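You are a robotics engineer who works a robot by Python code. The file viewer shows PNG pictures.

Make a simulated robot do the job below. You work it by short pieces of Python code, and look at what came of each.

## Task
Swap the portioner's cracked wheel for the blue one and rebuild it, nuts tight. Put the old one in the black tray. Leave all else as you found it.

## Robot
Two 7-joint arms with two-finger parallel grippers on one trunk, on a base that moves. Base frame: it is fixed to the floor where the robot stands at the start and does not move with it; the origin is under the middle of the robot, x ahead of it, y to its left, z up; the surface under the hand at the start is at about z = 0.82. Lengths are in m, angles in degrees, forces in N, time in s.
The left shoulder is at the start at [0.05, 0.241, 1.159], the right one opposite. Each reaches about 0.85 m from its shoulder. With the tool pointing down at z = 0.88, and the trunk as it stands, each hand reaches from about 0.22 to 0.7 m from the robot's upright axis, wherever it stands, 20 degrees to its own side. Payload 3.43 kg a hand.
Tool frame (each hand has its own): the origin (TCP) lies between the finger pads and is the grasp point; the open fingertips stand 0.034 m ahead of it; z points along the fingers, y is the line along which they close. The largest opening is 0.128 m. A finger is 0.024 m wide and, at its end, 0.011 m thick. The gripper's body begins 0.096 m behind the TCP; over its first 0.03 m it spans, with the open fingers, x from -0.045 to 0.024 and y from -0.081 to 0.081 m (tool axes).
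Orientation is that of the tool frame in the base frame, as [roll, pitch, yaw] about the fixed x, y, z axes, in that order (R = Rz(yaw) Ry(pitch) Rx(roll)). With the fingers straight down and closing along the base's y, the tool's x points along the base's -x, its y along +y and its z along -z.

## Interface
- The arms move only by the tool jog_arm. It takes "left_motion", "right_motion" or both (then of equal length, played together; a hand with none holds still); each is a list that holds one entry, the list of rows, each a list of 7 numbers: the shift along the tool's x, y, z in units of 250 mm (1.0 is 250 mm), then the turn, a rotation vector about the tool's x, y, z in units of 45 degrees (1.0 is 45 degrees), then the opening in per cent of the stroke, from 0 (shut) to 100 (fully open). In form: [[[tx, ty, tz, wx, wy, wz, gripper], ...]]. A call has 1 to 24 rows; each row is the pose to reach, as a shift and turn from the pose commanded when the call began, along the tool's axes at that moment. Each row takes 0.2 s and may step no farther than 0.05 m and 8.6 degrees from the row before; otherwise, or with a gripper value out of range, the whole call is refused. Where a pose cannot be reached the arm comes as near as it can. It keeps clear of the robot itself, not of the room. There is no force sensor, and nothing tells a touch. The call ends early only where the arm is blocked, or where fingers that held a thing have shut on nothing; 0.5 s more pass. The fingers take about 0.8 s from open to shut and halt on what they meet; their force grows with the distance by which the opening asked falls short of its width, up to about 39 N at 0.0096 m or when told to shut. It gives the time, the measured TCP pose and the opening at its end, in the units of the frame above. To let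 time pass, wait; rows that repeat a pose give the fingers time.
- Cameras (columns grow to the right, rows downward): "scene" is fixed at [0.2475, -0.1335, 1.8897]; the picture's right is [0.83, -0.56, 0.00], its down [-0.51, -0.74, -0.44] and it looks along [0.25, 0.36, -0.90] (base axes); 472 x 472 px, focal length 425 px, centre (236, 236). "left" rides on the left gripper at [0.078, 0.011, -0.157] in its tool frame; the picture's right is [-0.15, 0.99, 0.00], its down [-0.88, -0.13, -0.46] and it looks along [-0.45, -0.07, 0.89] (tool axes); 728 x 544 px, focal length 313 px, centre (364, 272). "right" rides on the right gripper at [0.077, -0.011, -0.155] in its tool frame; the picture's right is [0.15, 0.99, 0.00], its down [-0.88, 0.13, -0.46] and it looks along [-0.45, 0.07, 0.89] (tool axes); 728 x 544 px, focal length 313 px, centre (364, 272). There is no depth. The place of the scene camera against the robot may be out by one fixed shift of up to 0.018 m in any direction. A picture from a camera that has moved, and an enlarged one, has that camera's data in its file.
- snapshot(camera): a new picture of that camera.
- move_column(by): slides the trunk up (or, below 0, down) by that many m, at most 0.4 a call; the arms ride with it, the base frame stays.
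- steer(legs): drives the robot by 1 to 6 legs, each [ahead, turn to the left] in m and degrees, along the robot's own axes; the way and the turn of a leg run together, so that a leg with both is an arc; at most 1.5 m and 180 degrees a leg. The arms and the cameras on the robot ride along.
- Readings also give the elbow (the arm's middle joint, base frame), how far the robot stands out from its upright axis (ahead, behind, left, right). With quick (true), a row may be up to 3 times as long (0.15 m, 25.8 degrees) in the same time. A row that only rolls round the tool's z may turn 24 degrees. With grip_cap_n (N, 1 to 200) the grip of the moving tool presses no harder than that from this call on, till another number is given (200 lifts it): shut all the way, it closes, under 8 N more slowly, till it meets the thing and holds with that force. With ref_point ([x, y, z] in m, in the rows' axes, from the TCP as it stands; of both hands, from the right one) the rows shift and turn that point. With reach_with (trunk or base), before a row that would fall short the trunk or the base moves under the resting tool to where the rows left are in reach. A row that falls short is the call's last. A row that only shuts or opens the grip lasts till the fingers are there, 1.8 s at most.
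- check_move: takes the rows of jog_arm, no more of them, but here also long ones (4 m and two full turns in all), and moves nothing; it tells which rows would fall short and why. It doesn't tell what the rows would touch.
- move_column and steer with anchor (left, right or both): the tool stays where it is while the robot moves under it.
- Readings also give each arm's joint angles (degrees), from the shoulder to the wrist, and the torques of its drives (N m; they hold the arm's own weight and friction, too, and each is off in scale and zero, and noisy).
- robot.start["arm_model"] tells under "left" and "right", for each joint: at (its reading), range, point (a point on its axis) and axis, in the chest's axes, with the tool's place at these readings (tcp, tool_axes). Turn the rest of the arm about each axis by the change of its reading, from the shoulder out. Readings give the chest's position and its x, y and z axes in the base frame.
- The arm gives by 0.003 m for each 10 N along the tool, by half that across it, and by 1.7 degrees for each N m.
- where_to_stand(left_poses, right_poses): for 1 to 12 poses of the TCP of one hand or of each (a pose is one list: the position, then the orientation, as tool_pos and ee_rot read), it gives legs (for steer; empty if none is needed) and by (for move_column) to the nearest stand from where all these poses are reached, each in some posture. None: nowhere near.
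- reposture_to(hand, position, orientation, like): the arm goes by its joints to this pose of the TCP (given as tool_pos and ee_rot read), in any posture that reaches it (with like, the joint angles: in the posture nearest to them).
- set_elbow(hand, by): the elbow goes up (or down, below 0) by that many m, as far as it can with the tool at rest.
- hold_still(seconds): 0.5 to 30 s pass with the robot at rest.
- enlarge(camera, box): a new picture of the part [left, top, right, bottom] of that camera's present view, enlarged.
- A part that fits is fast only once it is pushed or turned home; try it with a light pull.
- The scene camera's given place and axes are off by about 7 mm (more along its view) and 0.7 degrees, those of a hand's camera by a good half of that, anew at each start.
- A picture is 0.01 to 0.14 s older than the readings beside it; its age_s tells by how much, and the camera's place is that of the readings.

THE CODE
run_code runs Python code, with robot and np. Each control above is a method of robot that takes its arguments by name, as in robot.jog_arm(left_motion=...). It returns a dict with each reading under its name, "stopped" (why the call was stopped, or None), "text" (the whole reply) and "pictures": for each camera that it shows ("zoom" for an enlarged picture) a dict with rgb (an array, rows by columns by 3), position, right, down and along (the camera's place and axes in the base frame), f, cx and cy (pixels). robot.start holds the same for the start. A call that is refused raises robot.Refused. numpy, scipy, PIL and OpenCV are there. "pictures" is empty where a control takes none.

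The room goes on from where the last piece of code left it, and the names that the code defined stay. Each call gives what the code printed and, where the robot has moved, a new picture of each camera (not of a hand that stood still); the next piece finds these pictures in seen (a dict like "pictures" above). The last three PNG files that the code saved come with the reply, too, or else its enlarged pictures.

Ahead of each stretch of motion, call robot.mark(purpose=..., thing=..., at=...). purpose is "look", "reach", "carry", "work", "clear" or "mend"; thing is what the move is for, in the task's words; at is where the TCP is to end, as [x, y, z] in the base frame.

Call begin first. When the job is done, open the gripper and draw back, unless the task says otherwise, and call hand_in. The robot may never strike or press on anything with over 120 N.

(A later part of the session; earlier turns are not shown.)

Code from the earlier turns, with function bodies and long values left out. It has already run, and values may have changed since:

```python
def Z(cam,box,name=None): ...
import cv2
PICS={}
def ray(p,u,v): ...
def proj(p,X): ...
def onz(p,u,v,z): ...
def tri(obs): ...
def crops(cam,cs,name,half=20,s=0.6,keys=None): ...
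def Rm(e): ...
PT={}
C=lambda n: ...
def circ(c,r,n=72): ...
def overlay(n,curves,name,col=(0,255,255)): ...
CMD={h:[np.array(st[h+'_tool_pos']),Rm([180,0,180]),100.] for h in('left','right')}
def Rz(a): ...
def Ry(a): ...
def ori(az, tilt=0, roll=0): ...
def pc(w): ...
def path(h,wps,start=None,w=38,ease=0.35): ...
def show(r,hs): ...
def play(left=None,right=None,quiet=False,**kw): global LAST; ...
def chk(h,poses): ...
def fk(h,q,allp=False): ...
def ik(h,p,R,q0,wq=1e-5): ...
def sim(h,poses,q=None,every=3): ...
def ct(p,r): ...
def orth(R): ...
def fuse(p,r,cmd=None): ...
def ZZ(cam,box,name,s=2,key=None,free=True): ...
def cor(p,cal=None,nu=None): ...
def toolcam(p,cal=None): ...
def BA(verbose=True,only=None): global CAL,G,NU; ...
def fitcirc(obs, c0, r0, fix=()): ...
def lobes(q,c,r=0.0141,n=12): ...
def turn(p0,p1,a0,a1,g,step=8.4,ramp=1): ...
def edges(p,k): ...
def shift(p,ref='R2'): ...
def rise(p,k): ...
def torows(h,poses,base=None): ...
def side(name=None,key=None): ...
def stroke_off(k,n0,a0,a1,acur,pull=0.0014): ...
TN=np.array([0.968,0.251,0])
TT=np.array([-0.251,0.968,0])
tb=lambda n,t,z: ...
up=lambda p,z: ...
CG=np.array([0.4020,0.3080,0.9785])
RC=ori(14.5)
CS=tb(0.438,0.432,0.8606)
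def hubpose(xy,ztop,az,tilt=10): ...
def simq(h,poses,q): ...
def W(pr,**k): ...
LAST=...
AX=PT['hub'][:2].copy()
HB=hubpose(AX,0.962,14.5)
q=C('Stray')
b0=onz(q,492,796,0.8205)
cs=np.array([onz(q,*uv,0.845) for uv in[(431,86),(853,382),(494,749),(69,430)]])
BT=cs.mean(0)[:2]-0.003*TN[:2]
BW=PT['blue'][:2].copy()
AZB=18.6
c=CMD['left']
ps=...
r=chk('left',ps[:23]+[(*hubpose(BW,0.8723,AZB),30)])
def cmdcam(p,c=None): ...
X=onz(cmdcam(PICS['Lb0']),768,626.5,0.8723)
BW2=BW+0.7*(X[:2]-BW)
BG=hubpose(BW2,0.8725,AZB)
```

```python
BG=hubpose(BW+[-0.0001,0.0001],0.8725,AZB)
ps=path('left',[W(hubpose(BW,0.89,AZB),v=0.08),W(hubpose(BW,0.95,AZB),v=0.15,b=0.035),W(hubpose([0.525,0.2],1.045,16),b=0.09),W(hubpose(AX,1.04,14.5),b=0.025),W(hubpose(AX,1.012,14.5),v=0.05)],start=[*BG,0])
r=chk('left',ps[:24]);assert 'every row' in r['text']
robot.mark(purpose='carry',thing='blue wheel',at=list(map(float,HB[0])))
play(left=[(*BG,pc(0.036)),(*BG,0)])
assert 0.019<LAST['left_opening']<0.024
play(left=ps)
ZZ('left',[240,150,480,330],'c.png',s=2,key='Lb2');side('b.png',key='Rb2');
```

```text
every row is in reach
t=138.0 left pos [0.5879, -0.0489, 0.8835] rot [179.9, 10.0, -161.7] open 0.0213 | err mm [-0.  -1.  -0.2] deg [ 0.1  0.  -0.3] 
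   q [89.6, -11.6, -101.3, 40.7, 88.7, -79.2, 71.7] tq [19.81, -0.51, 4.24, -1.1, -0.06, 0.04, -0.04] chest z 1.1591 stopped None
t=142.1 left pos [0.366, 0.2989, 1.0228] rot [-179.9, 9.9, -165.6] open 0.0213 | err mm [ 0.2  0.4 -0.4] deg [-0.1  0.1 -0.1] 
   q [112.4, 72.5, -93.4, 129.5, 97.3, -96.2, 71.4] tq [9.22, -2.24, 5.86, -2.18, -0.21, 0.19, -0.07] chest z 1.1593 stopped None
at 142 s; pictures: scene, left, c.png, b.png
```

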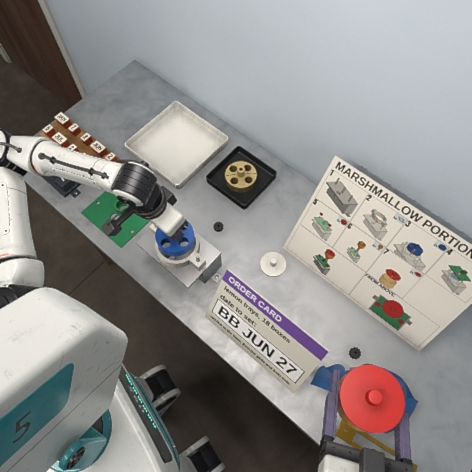

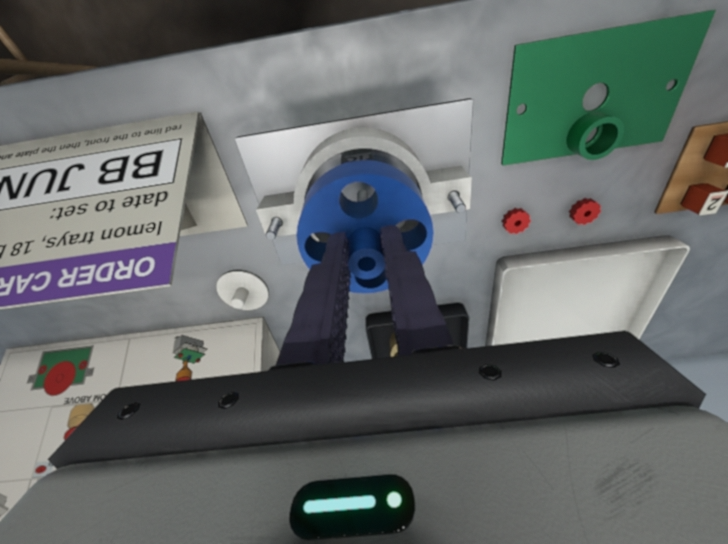

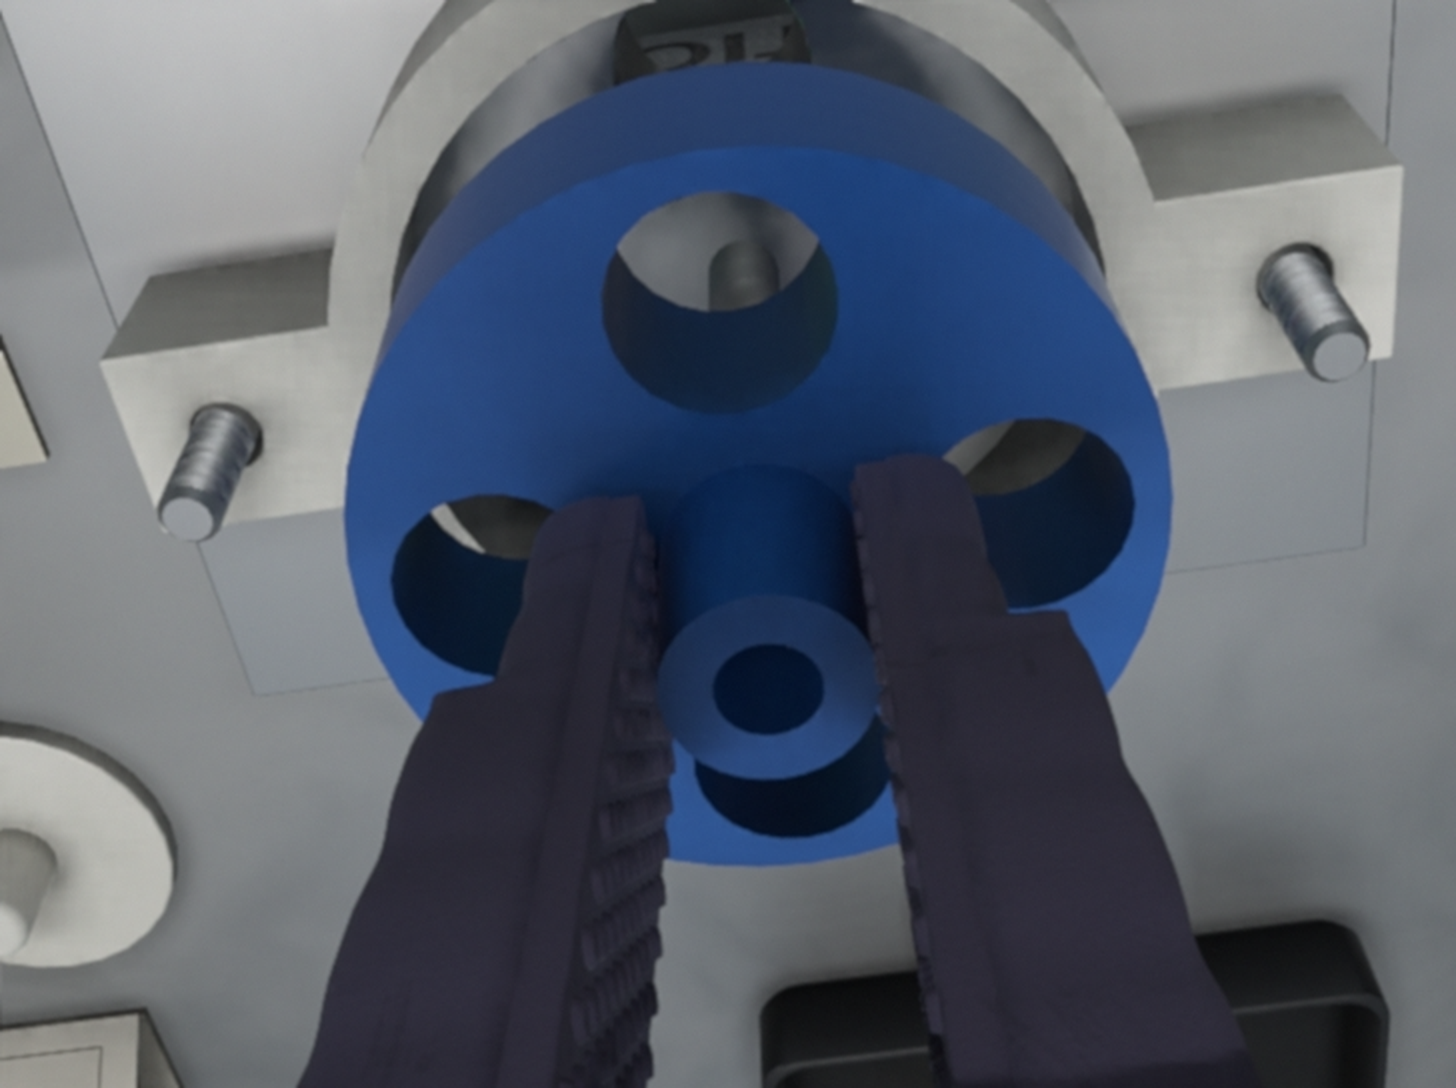

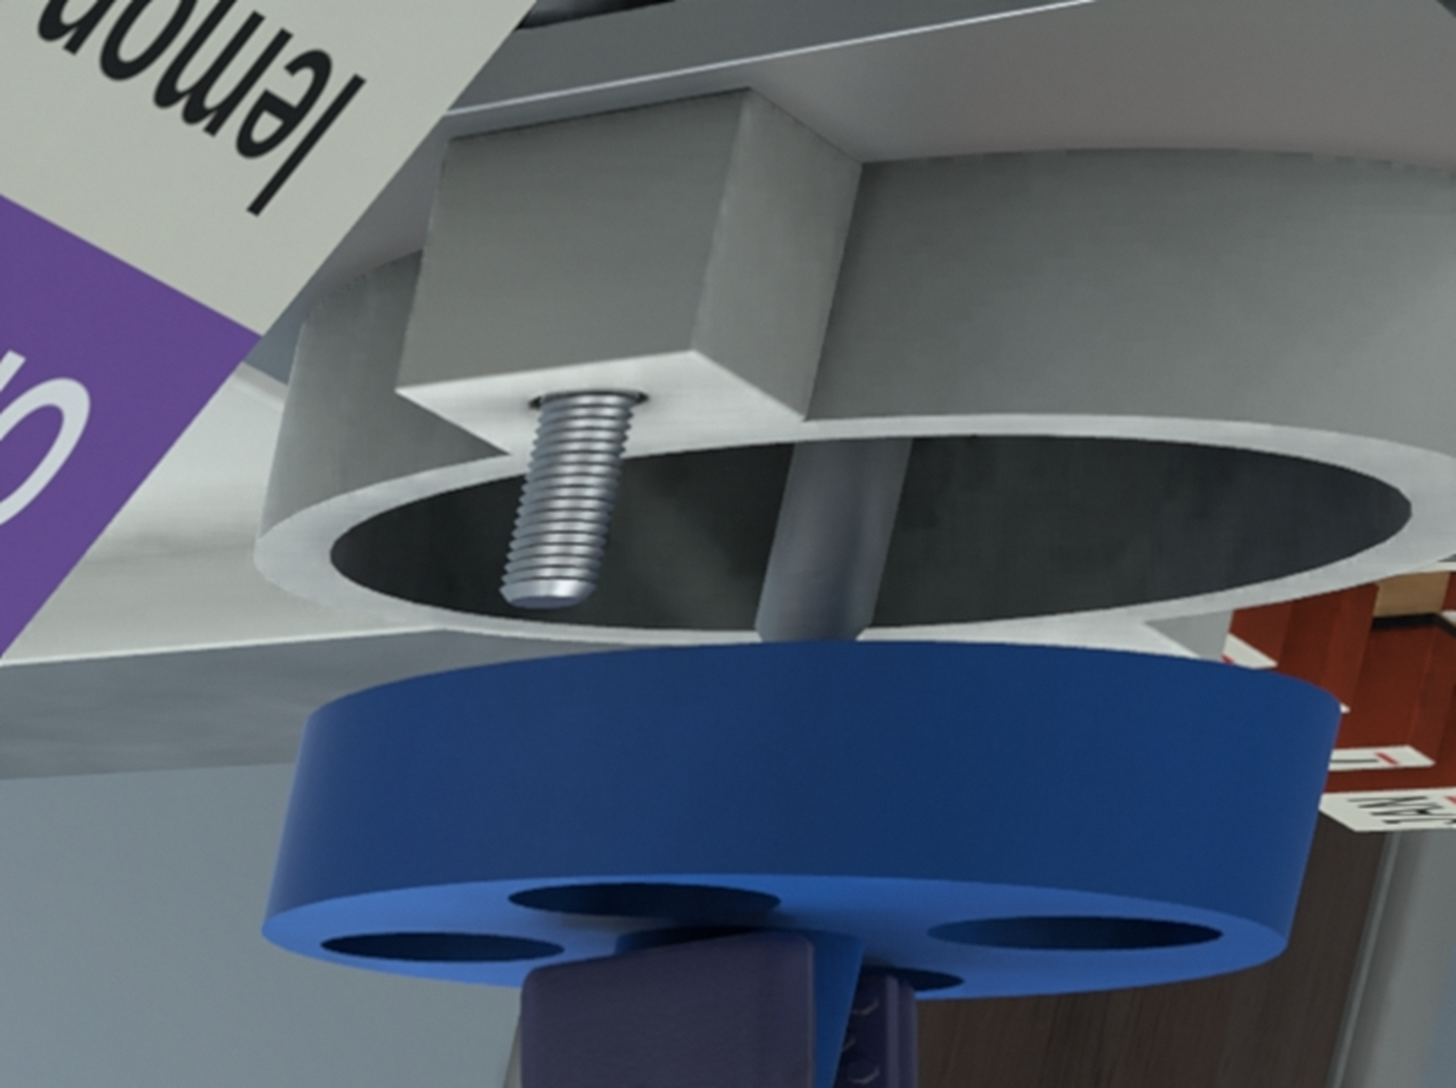

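```python
AX2=AX-0.0005*TT[:2]-0.0003*TN[:2]
play(left=path('left',[W(hubpose(AX2,0.985,14.5),v=0.03)]))
e=LAST['left_tool_pos'][2]-CMD['left'][0][2]
if e<0.0018:
    play(left=path('left',[W(hubpose(AX2,0.9607,14.5),v=0.03)]))
ZZ('left',[240,150,480,330],'c.png',s=2,key='Lb3',free=False);side('b.png',key='Rb3');
```

```text
t=144.0 left pos [0.3654, 0.299, 0.9957] rot [-180.0, 9.9, -165.6] open 0.0213 | err mm [-0.3  1.1 -0.5] deg [-0.   0.1 -0.1] 
   q [108.8, 73.1, -95.2, 131.3, 93.1, -93.0, 72.2] tq [10.39, -2.28, 6.28, -1.34, 0.01, 0.15, 0.04] chest z 1.1593 stopped None
t=145.5 left pos [0.3655, 0.298, 0.9744] rot [179.9, 10.0, -165.6] open 0.0213 | err mm [-0.2  0.1  2.5] deg [ 0.1  0.  -0.1] 
   q [108.8, 73.5, -100.0, 132.1, 89.8, -89.5, 72.7] tq [7.96, -2.04, 4.98, -0.92, -0.15, 0.11, 0.12] chest z 1.1589 stopped None
at 146 s; pictures: scene, left, c.png, b.png
```

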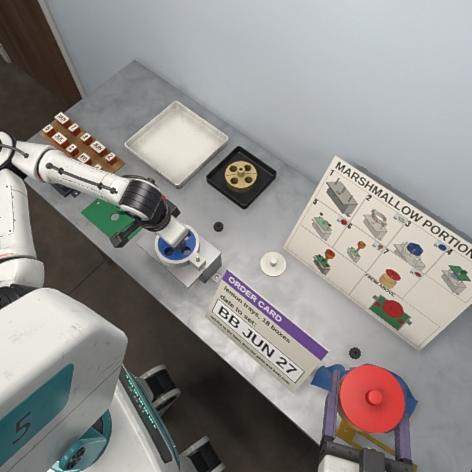

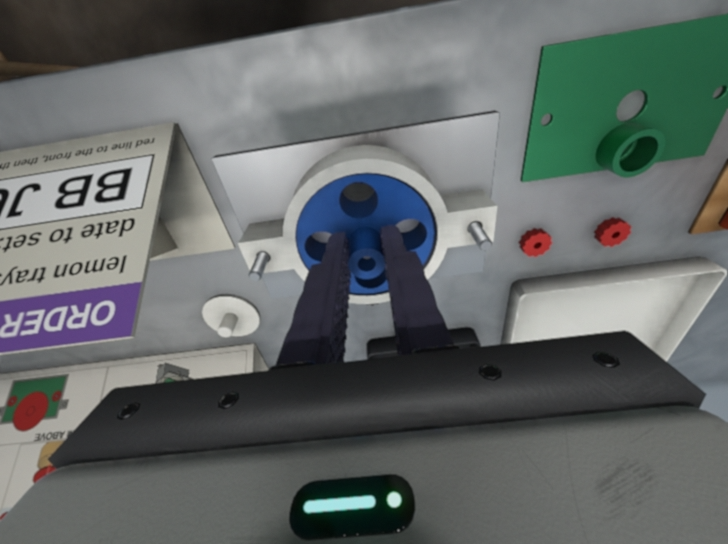

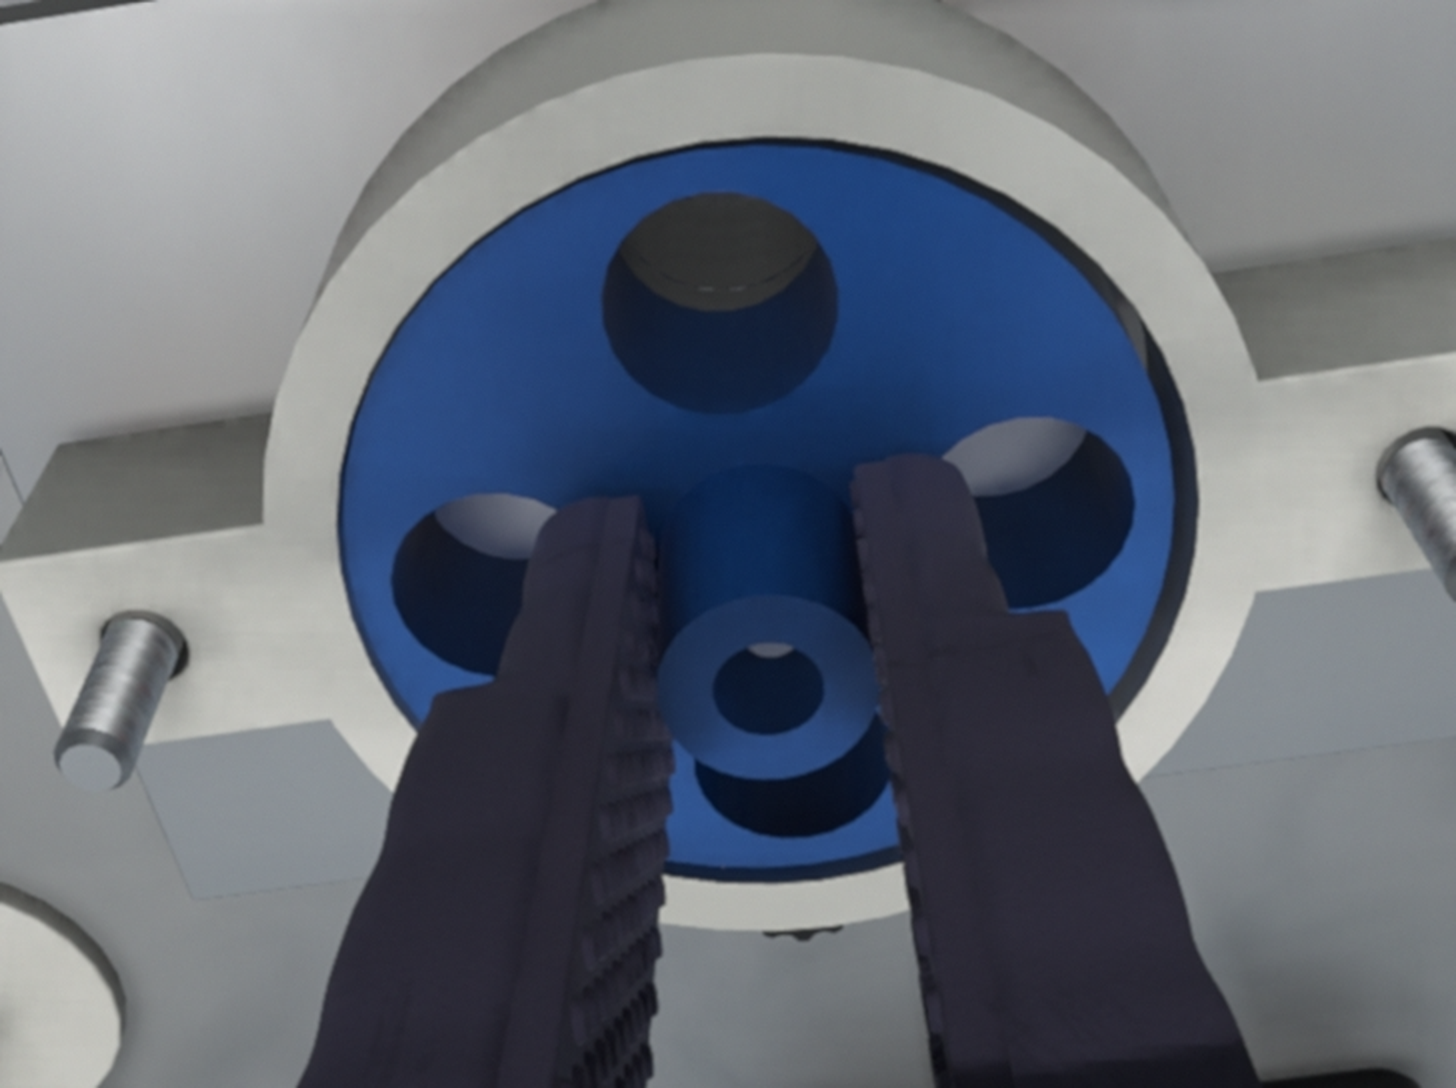

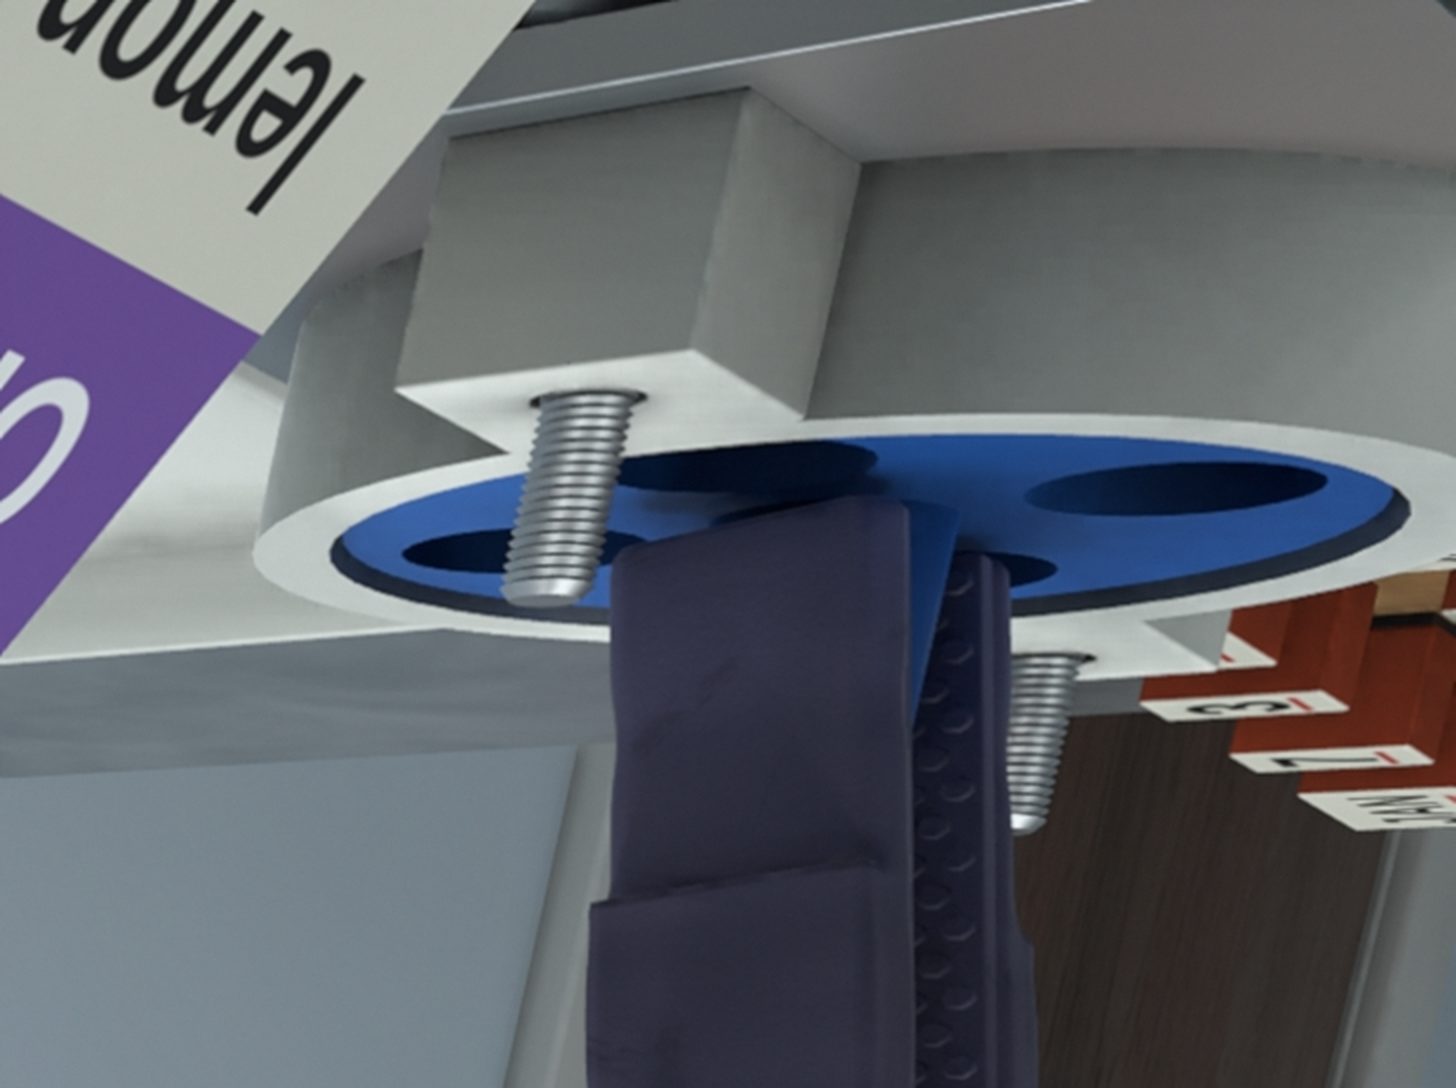

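```python
CS2=CS+[0.0002,0.0003,0.0]
h=hubpose(AX-0.0002*TT[:2]-0.0003*TN[:2],0.9617,14.5)
ps=path('left',[W(hubpose(AX,0.99,14.5),v=0.1),W(hubpose(AX,1.01,14.5),b=0.018),dict(p=up(CS2,1.015),R=RC,g=pc(0.056),b=0.05),dict(p=up(CS2,0.895),v=0.17),dict(p=CS2,v=0.07)],start=[*h,pc(0.04)])
r=chk('left',ps[:24]);sim('left',ps,every=3);assert 'every row' in r['text']
robot.mark(purpose='clear',thing='blue wheel',at=list(map(float,h[0])))
play(left=[(*h,0),(*h,pc(0.04))])
robot.mark(purpose='reach',thing='green cover',at=list(map(float,CS2)))
play(left=ps)
ZZ('left',[180,60,560,345],'c.png',s=2,key='Lc5');side('b.png',key='Rb4');ZZ('scene',[130,200,220,290],'a.png',key='S5');
```

```text
every row is in reach
0 [0.366 0.298 0.978] [ 109.   73. -100.  132.   91.  -90.   73.] 0.0 elbow [0.15 0.53 1.19]
3 [0.355 0.349 1.02 ] [115.  81. -96. 127.  97. -98.  61.] 0.0 elbow [0.11 0.54 1.19]
6 [0.329 0.466 1.017] [ 115.   94.  -95.  115.   95. -106.   36.] 0.0 elbow [0.05 0.55 1.16]
9 [0.316 0.528 0.95 ] [ 110.  100. -102.  108.   89.  -98.   22.] 0.0 elbow [0.02 0.55 1.14]
12 [0.316 0.528 0.876] [ 105.  100. -111.  107.   86.  -84.   22.] 0.0 elbow [0.02 0.55 1.14]
14 [0.316 0.528 0.861] [ 103.  100. -113.  107.   85.  -81.   23.] 0.0 elbow [0.02 0.55 1.14]
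t=146.4 left pos [0.3661, 0.2985, 0.9719] rot [179.9, 9.9, -165.7] open 0.04 | err mm [ 0.5  0.3 -1. ] deg [ 0.1  0.1 -0.2] 
   q [108.7, 73.4, -100.1, 132.2, 89.7, -89.4, 72.8] tq [8.96, -1.36, 5.75, -0.45, -0.16, 0.13, 0.04] chest z 1.1588 stopped None
t=149.9 left pos [0.3156, 0.5278, 0.8602] rot [179.8, -0.1, -165.6] open 0.057 | err mm [-0.2 -0.6 -0.4] deg [ 0.2  0.1 -0.1] 
   q [100.3, 99.2, -110.4, 106.7, 85.4, -80.9, 22.5] tq [5.25, -1.21, 6.64, 1.07, -0.06, 0.12, -0.02] chest z 1.1589 stopped None
at 150 s; pictures: scene, left, c.png, b.png, a.png
```

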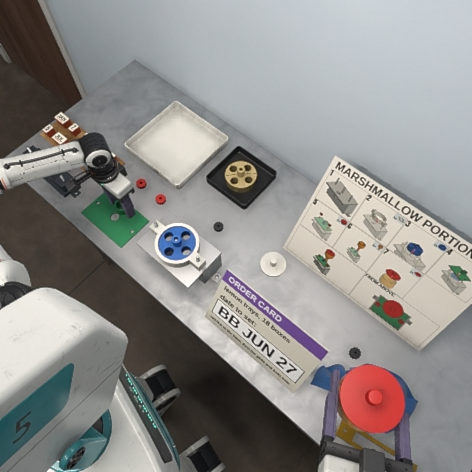

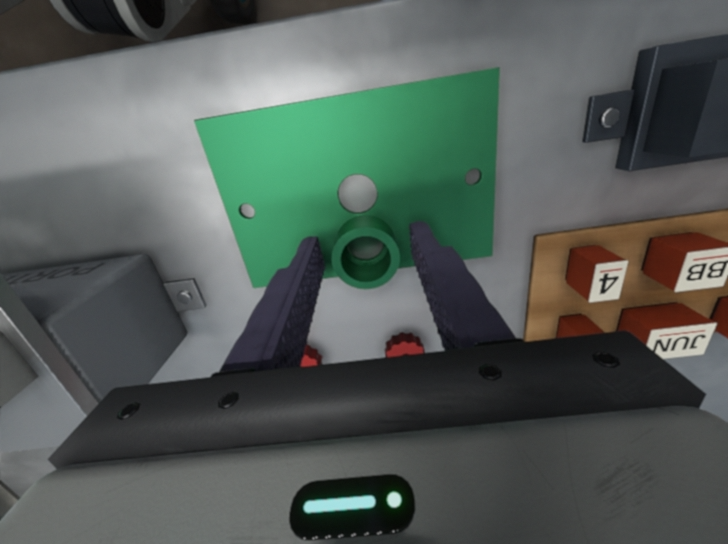

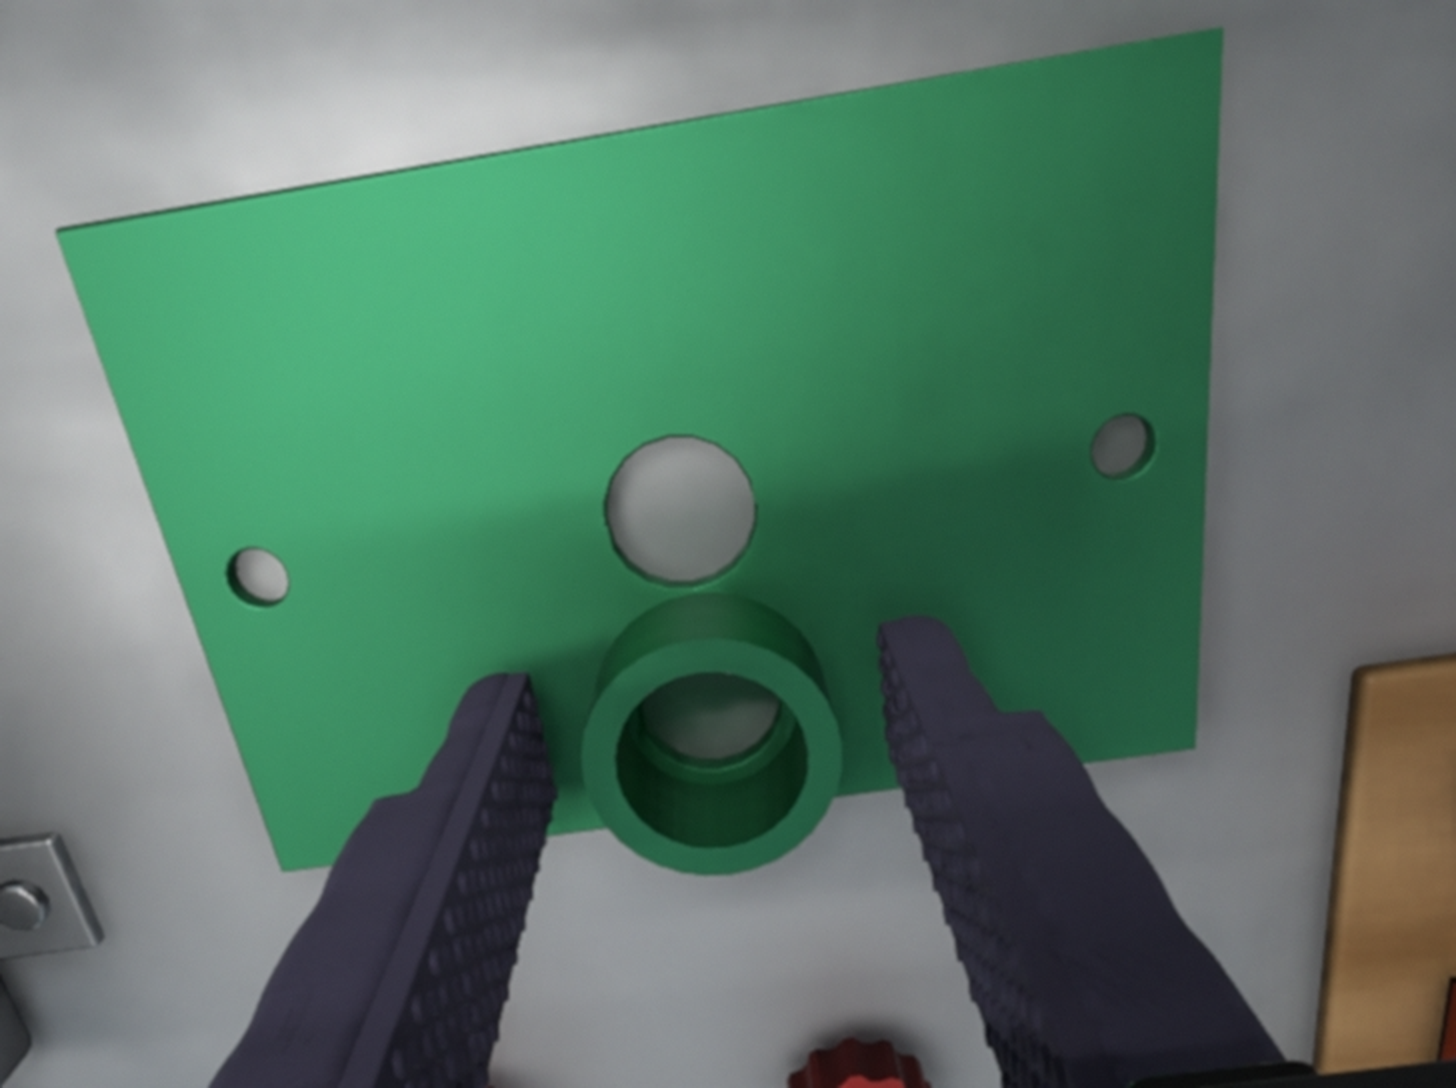

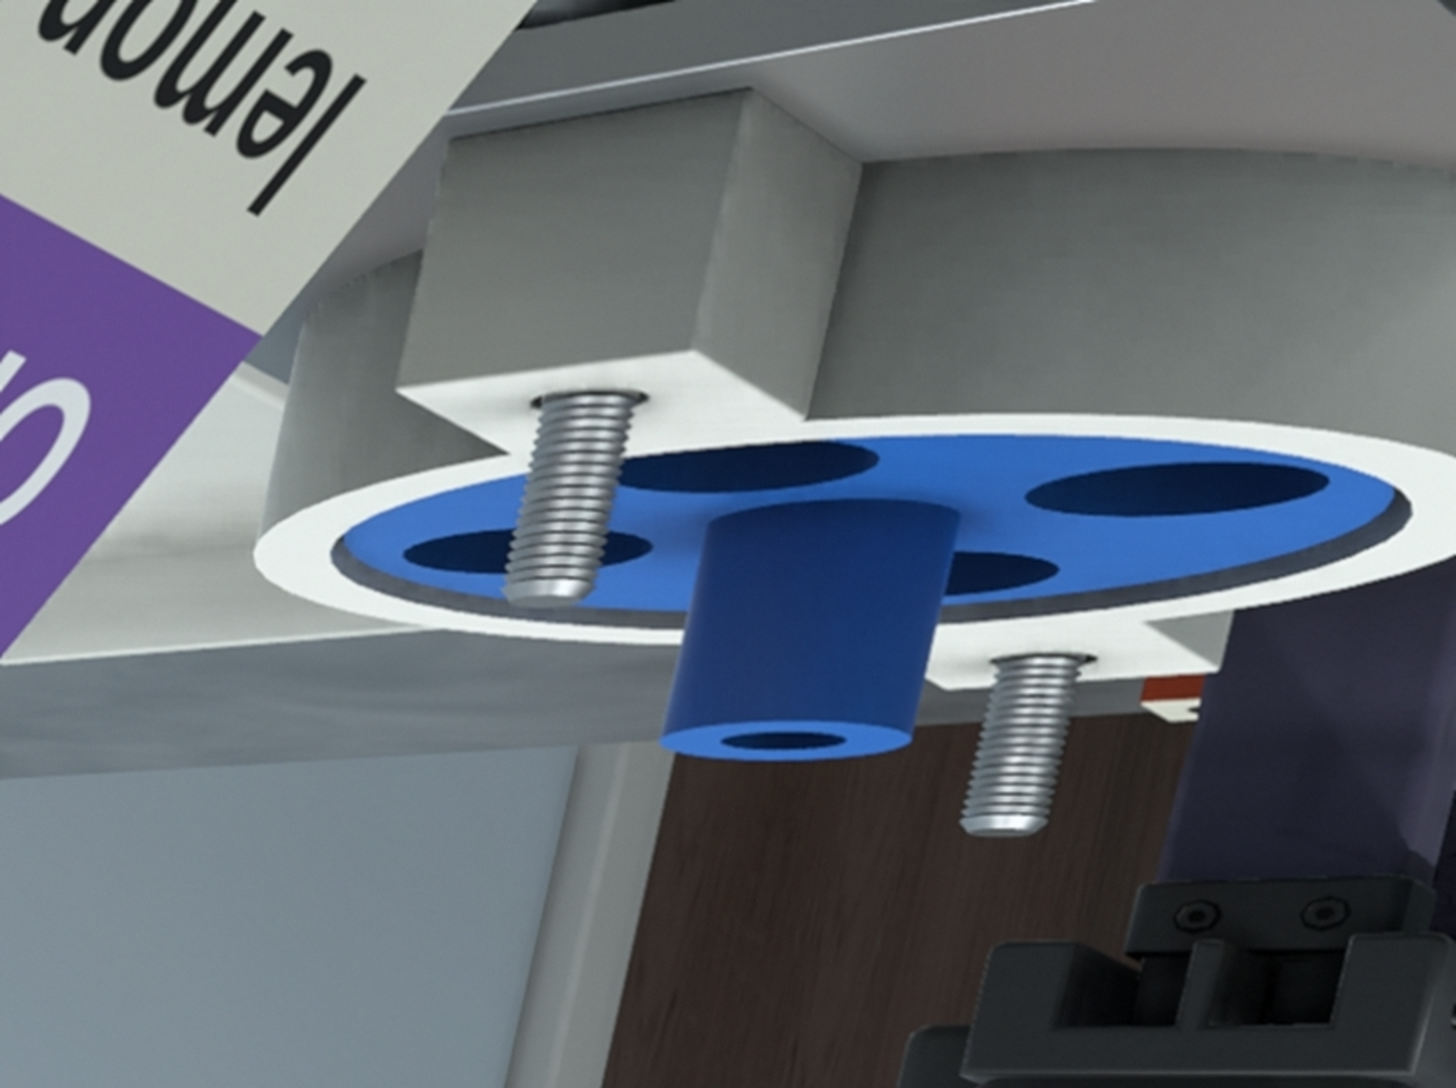

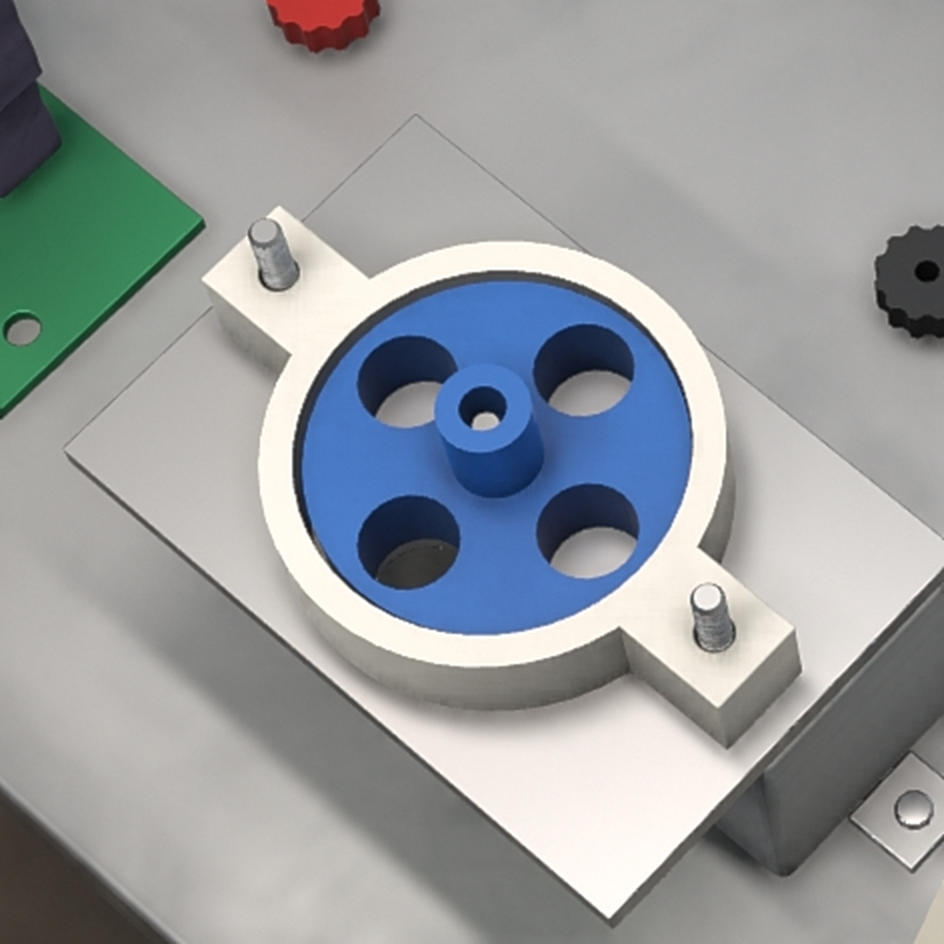

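```python
CG2=CG+0.0003*TN-0.0002*TT
ps=path('left',[dict(p=up(CS2,0.88),v=0.08),dict(p=up(CS2,1.025),b=0.04),dict(p=up(CG2,1.025),b=0.012),dict(p=up(CG2,1.009),v=0.04)],start=[CS2,RC,0])
r=chk('left',ps[:24]);assert 'every row' in r['text']
robot.mark(purpose='carry',thing='green cover',at=list(map(float,CG2)))
play(left=[(CS2,RC,0)]+ps)
ZZ('left',[180,60,560,345],'c.png',s=2,key='Lc6');side('b.png',key='Rc6');
```

```text
every row is in reach
t=153.8 left pos [0.4019, 0.3081, 1.0087] rot [180.0, 0.1, -165.7] open 0.0394 | err mm [-0.4  0.2 -0.3] deg [ 0.  -0.1 -0.2] 
   q [109.3, 65.7, -96.4, 113.4, 101.6, -97.1, 62.3] tq [12.16, -2.11, 6.95, -1.17, -0.01, 0.09, 0.08] chest z 1.1578 stopped None
at 154 s; pictures: scene, left, c.png, b.png
```

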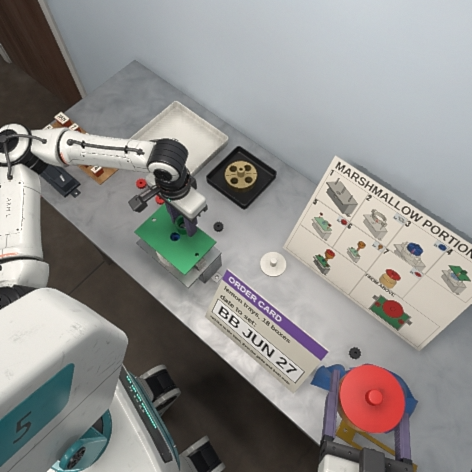

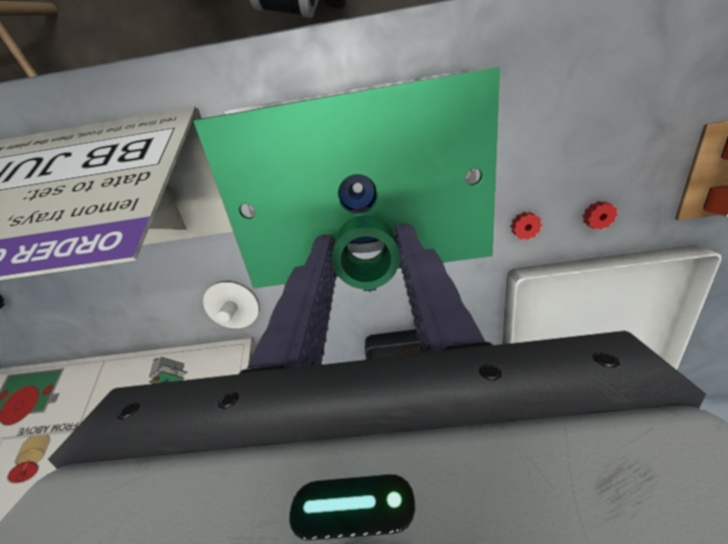

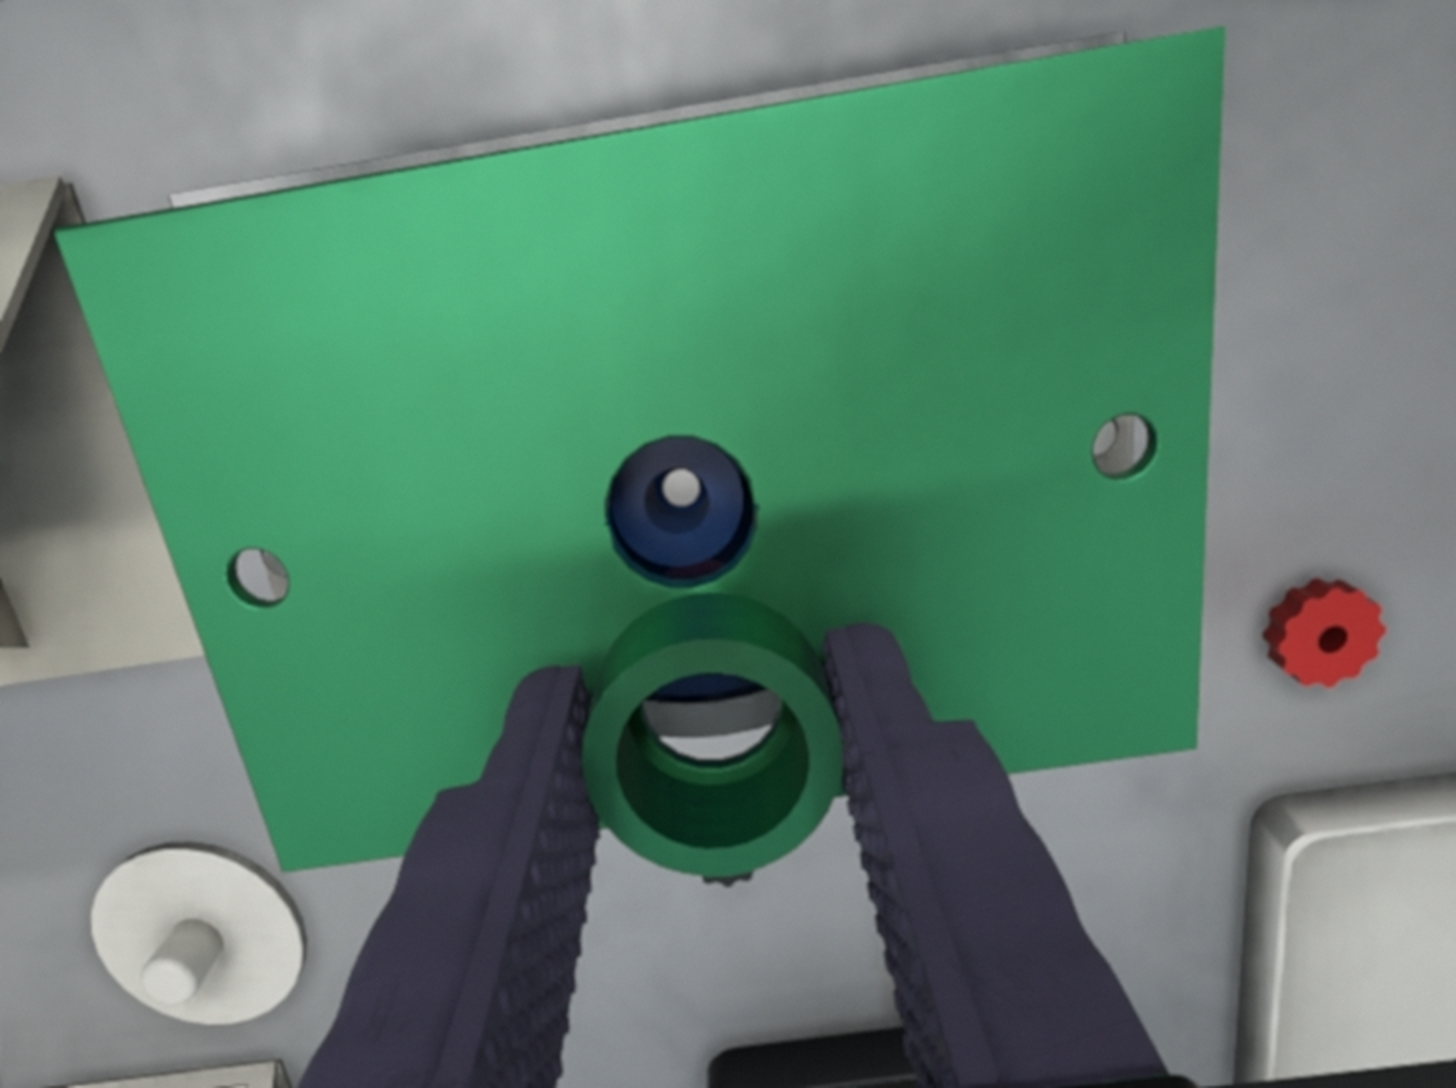

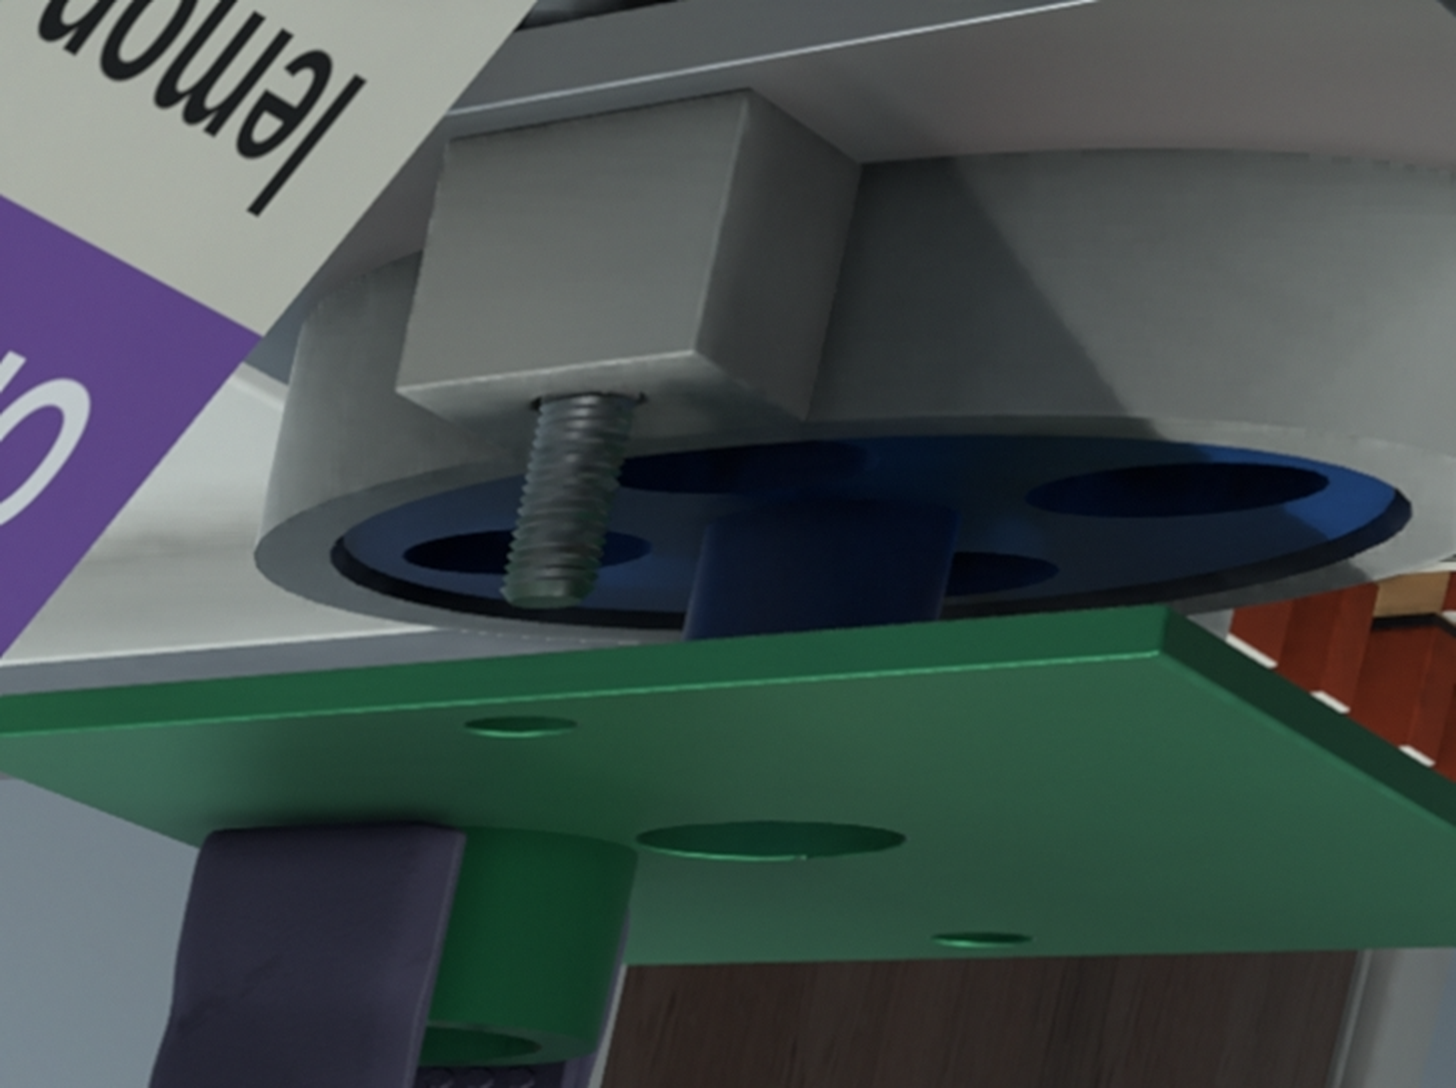

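```python
CG3=CG2+0.0004*TN-0.0003*TT
play(left=path('left',[dict(p=up(CG3,1.005),v=0.02),dict(p=up(CG3,0.9955),v=0.02)]))
e=LAST['left_tool_pos'][2]-CMD['left'][0][2]
p=ZZ('left',[180,60,560,345],None,s=2,free=False)
def tshift(p,ref,box,m=25,ch=1):
    g=lambda q:cv2.GaussianBlur(q['rgb'].astype('float32')[...,1]-q['rgb'][...,0],(0,0),1.5)
    u0,v0,u1,v1=box;r=cv2.matchTemplate(g(p)[v0-m:v1+m,u0-m:u1+m],g(ref)[v0:v1,u0:u1],cv2.TM_CCOEFF_NORMED);j,i=np.unravel_index(r.argmax(),r.shape);return i-m,j-m
d=[tshift(p,PICS['Lc6'],b) for b in((30,200,140,320),(1130,26,1260,130))];print(e,d)
if e<0.0018 and np.abs(d).max()<=4:
    play(left=path('left',[dict(p=up(CG3,0.9777),v=0.03)]))
ZZ('left',[180,60,560,345],'c.png',s=2,key='Lc7',free=False);side('b.png',key='Rc7');
```

```text
t=155.4 left pos [0.4026, 0.3084, 0.9943] rot [179.9, 0.0, -165.7] open 0.0394 | err mm [-0.2  0.7 -1.2] deg [ 0.1  0.  -0.2] 
   q [107.7, 66.0, -97.0, 114.0, 100.2, -95.5, 62.5] tq [12.53, -1.27, 7.1, -0.75, 0.01, 0.05, -0.02] chest z 1.1578 stopped None
-0.0012000000000000899 [(np.int64(1), np.int64(0)), (np.int64(0), np.int64(0))]
t=156.7 left pos [0.4026, 0.308, 0.9781] rot [179.9, 0.0, -165.7] open 0.0394 | err mm [-0.2  0.3  0.4] deg [ 0.1  0.  -0.2] 
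   q [107.0, 66.2, -99.7, 114.6, 98.6, -92.6, 62.4] tq [12.07, -1.17, 6.98, -0.51, -0.07, 0.22, -0.04] chest z 1.1587 stopped None
at 157 s; pictures: scene, left, c.png, b.png
```

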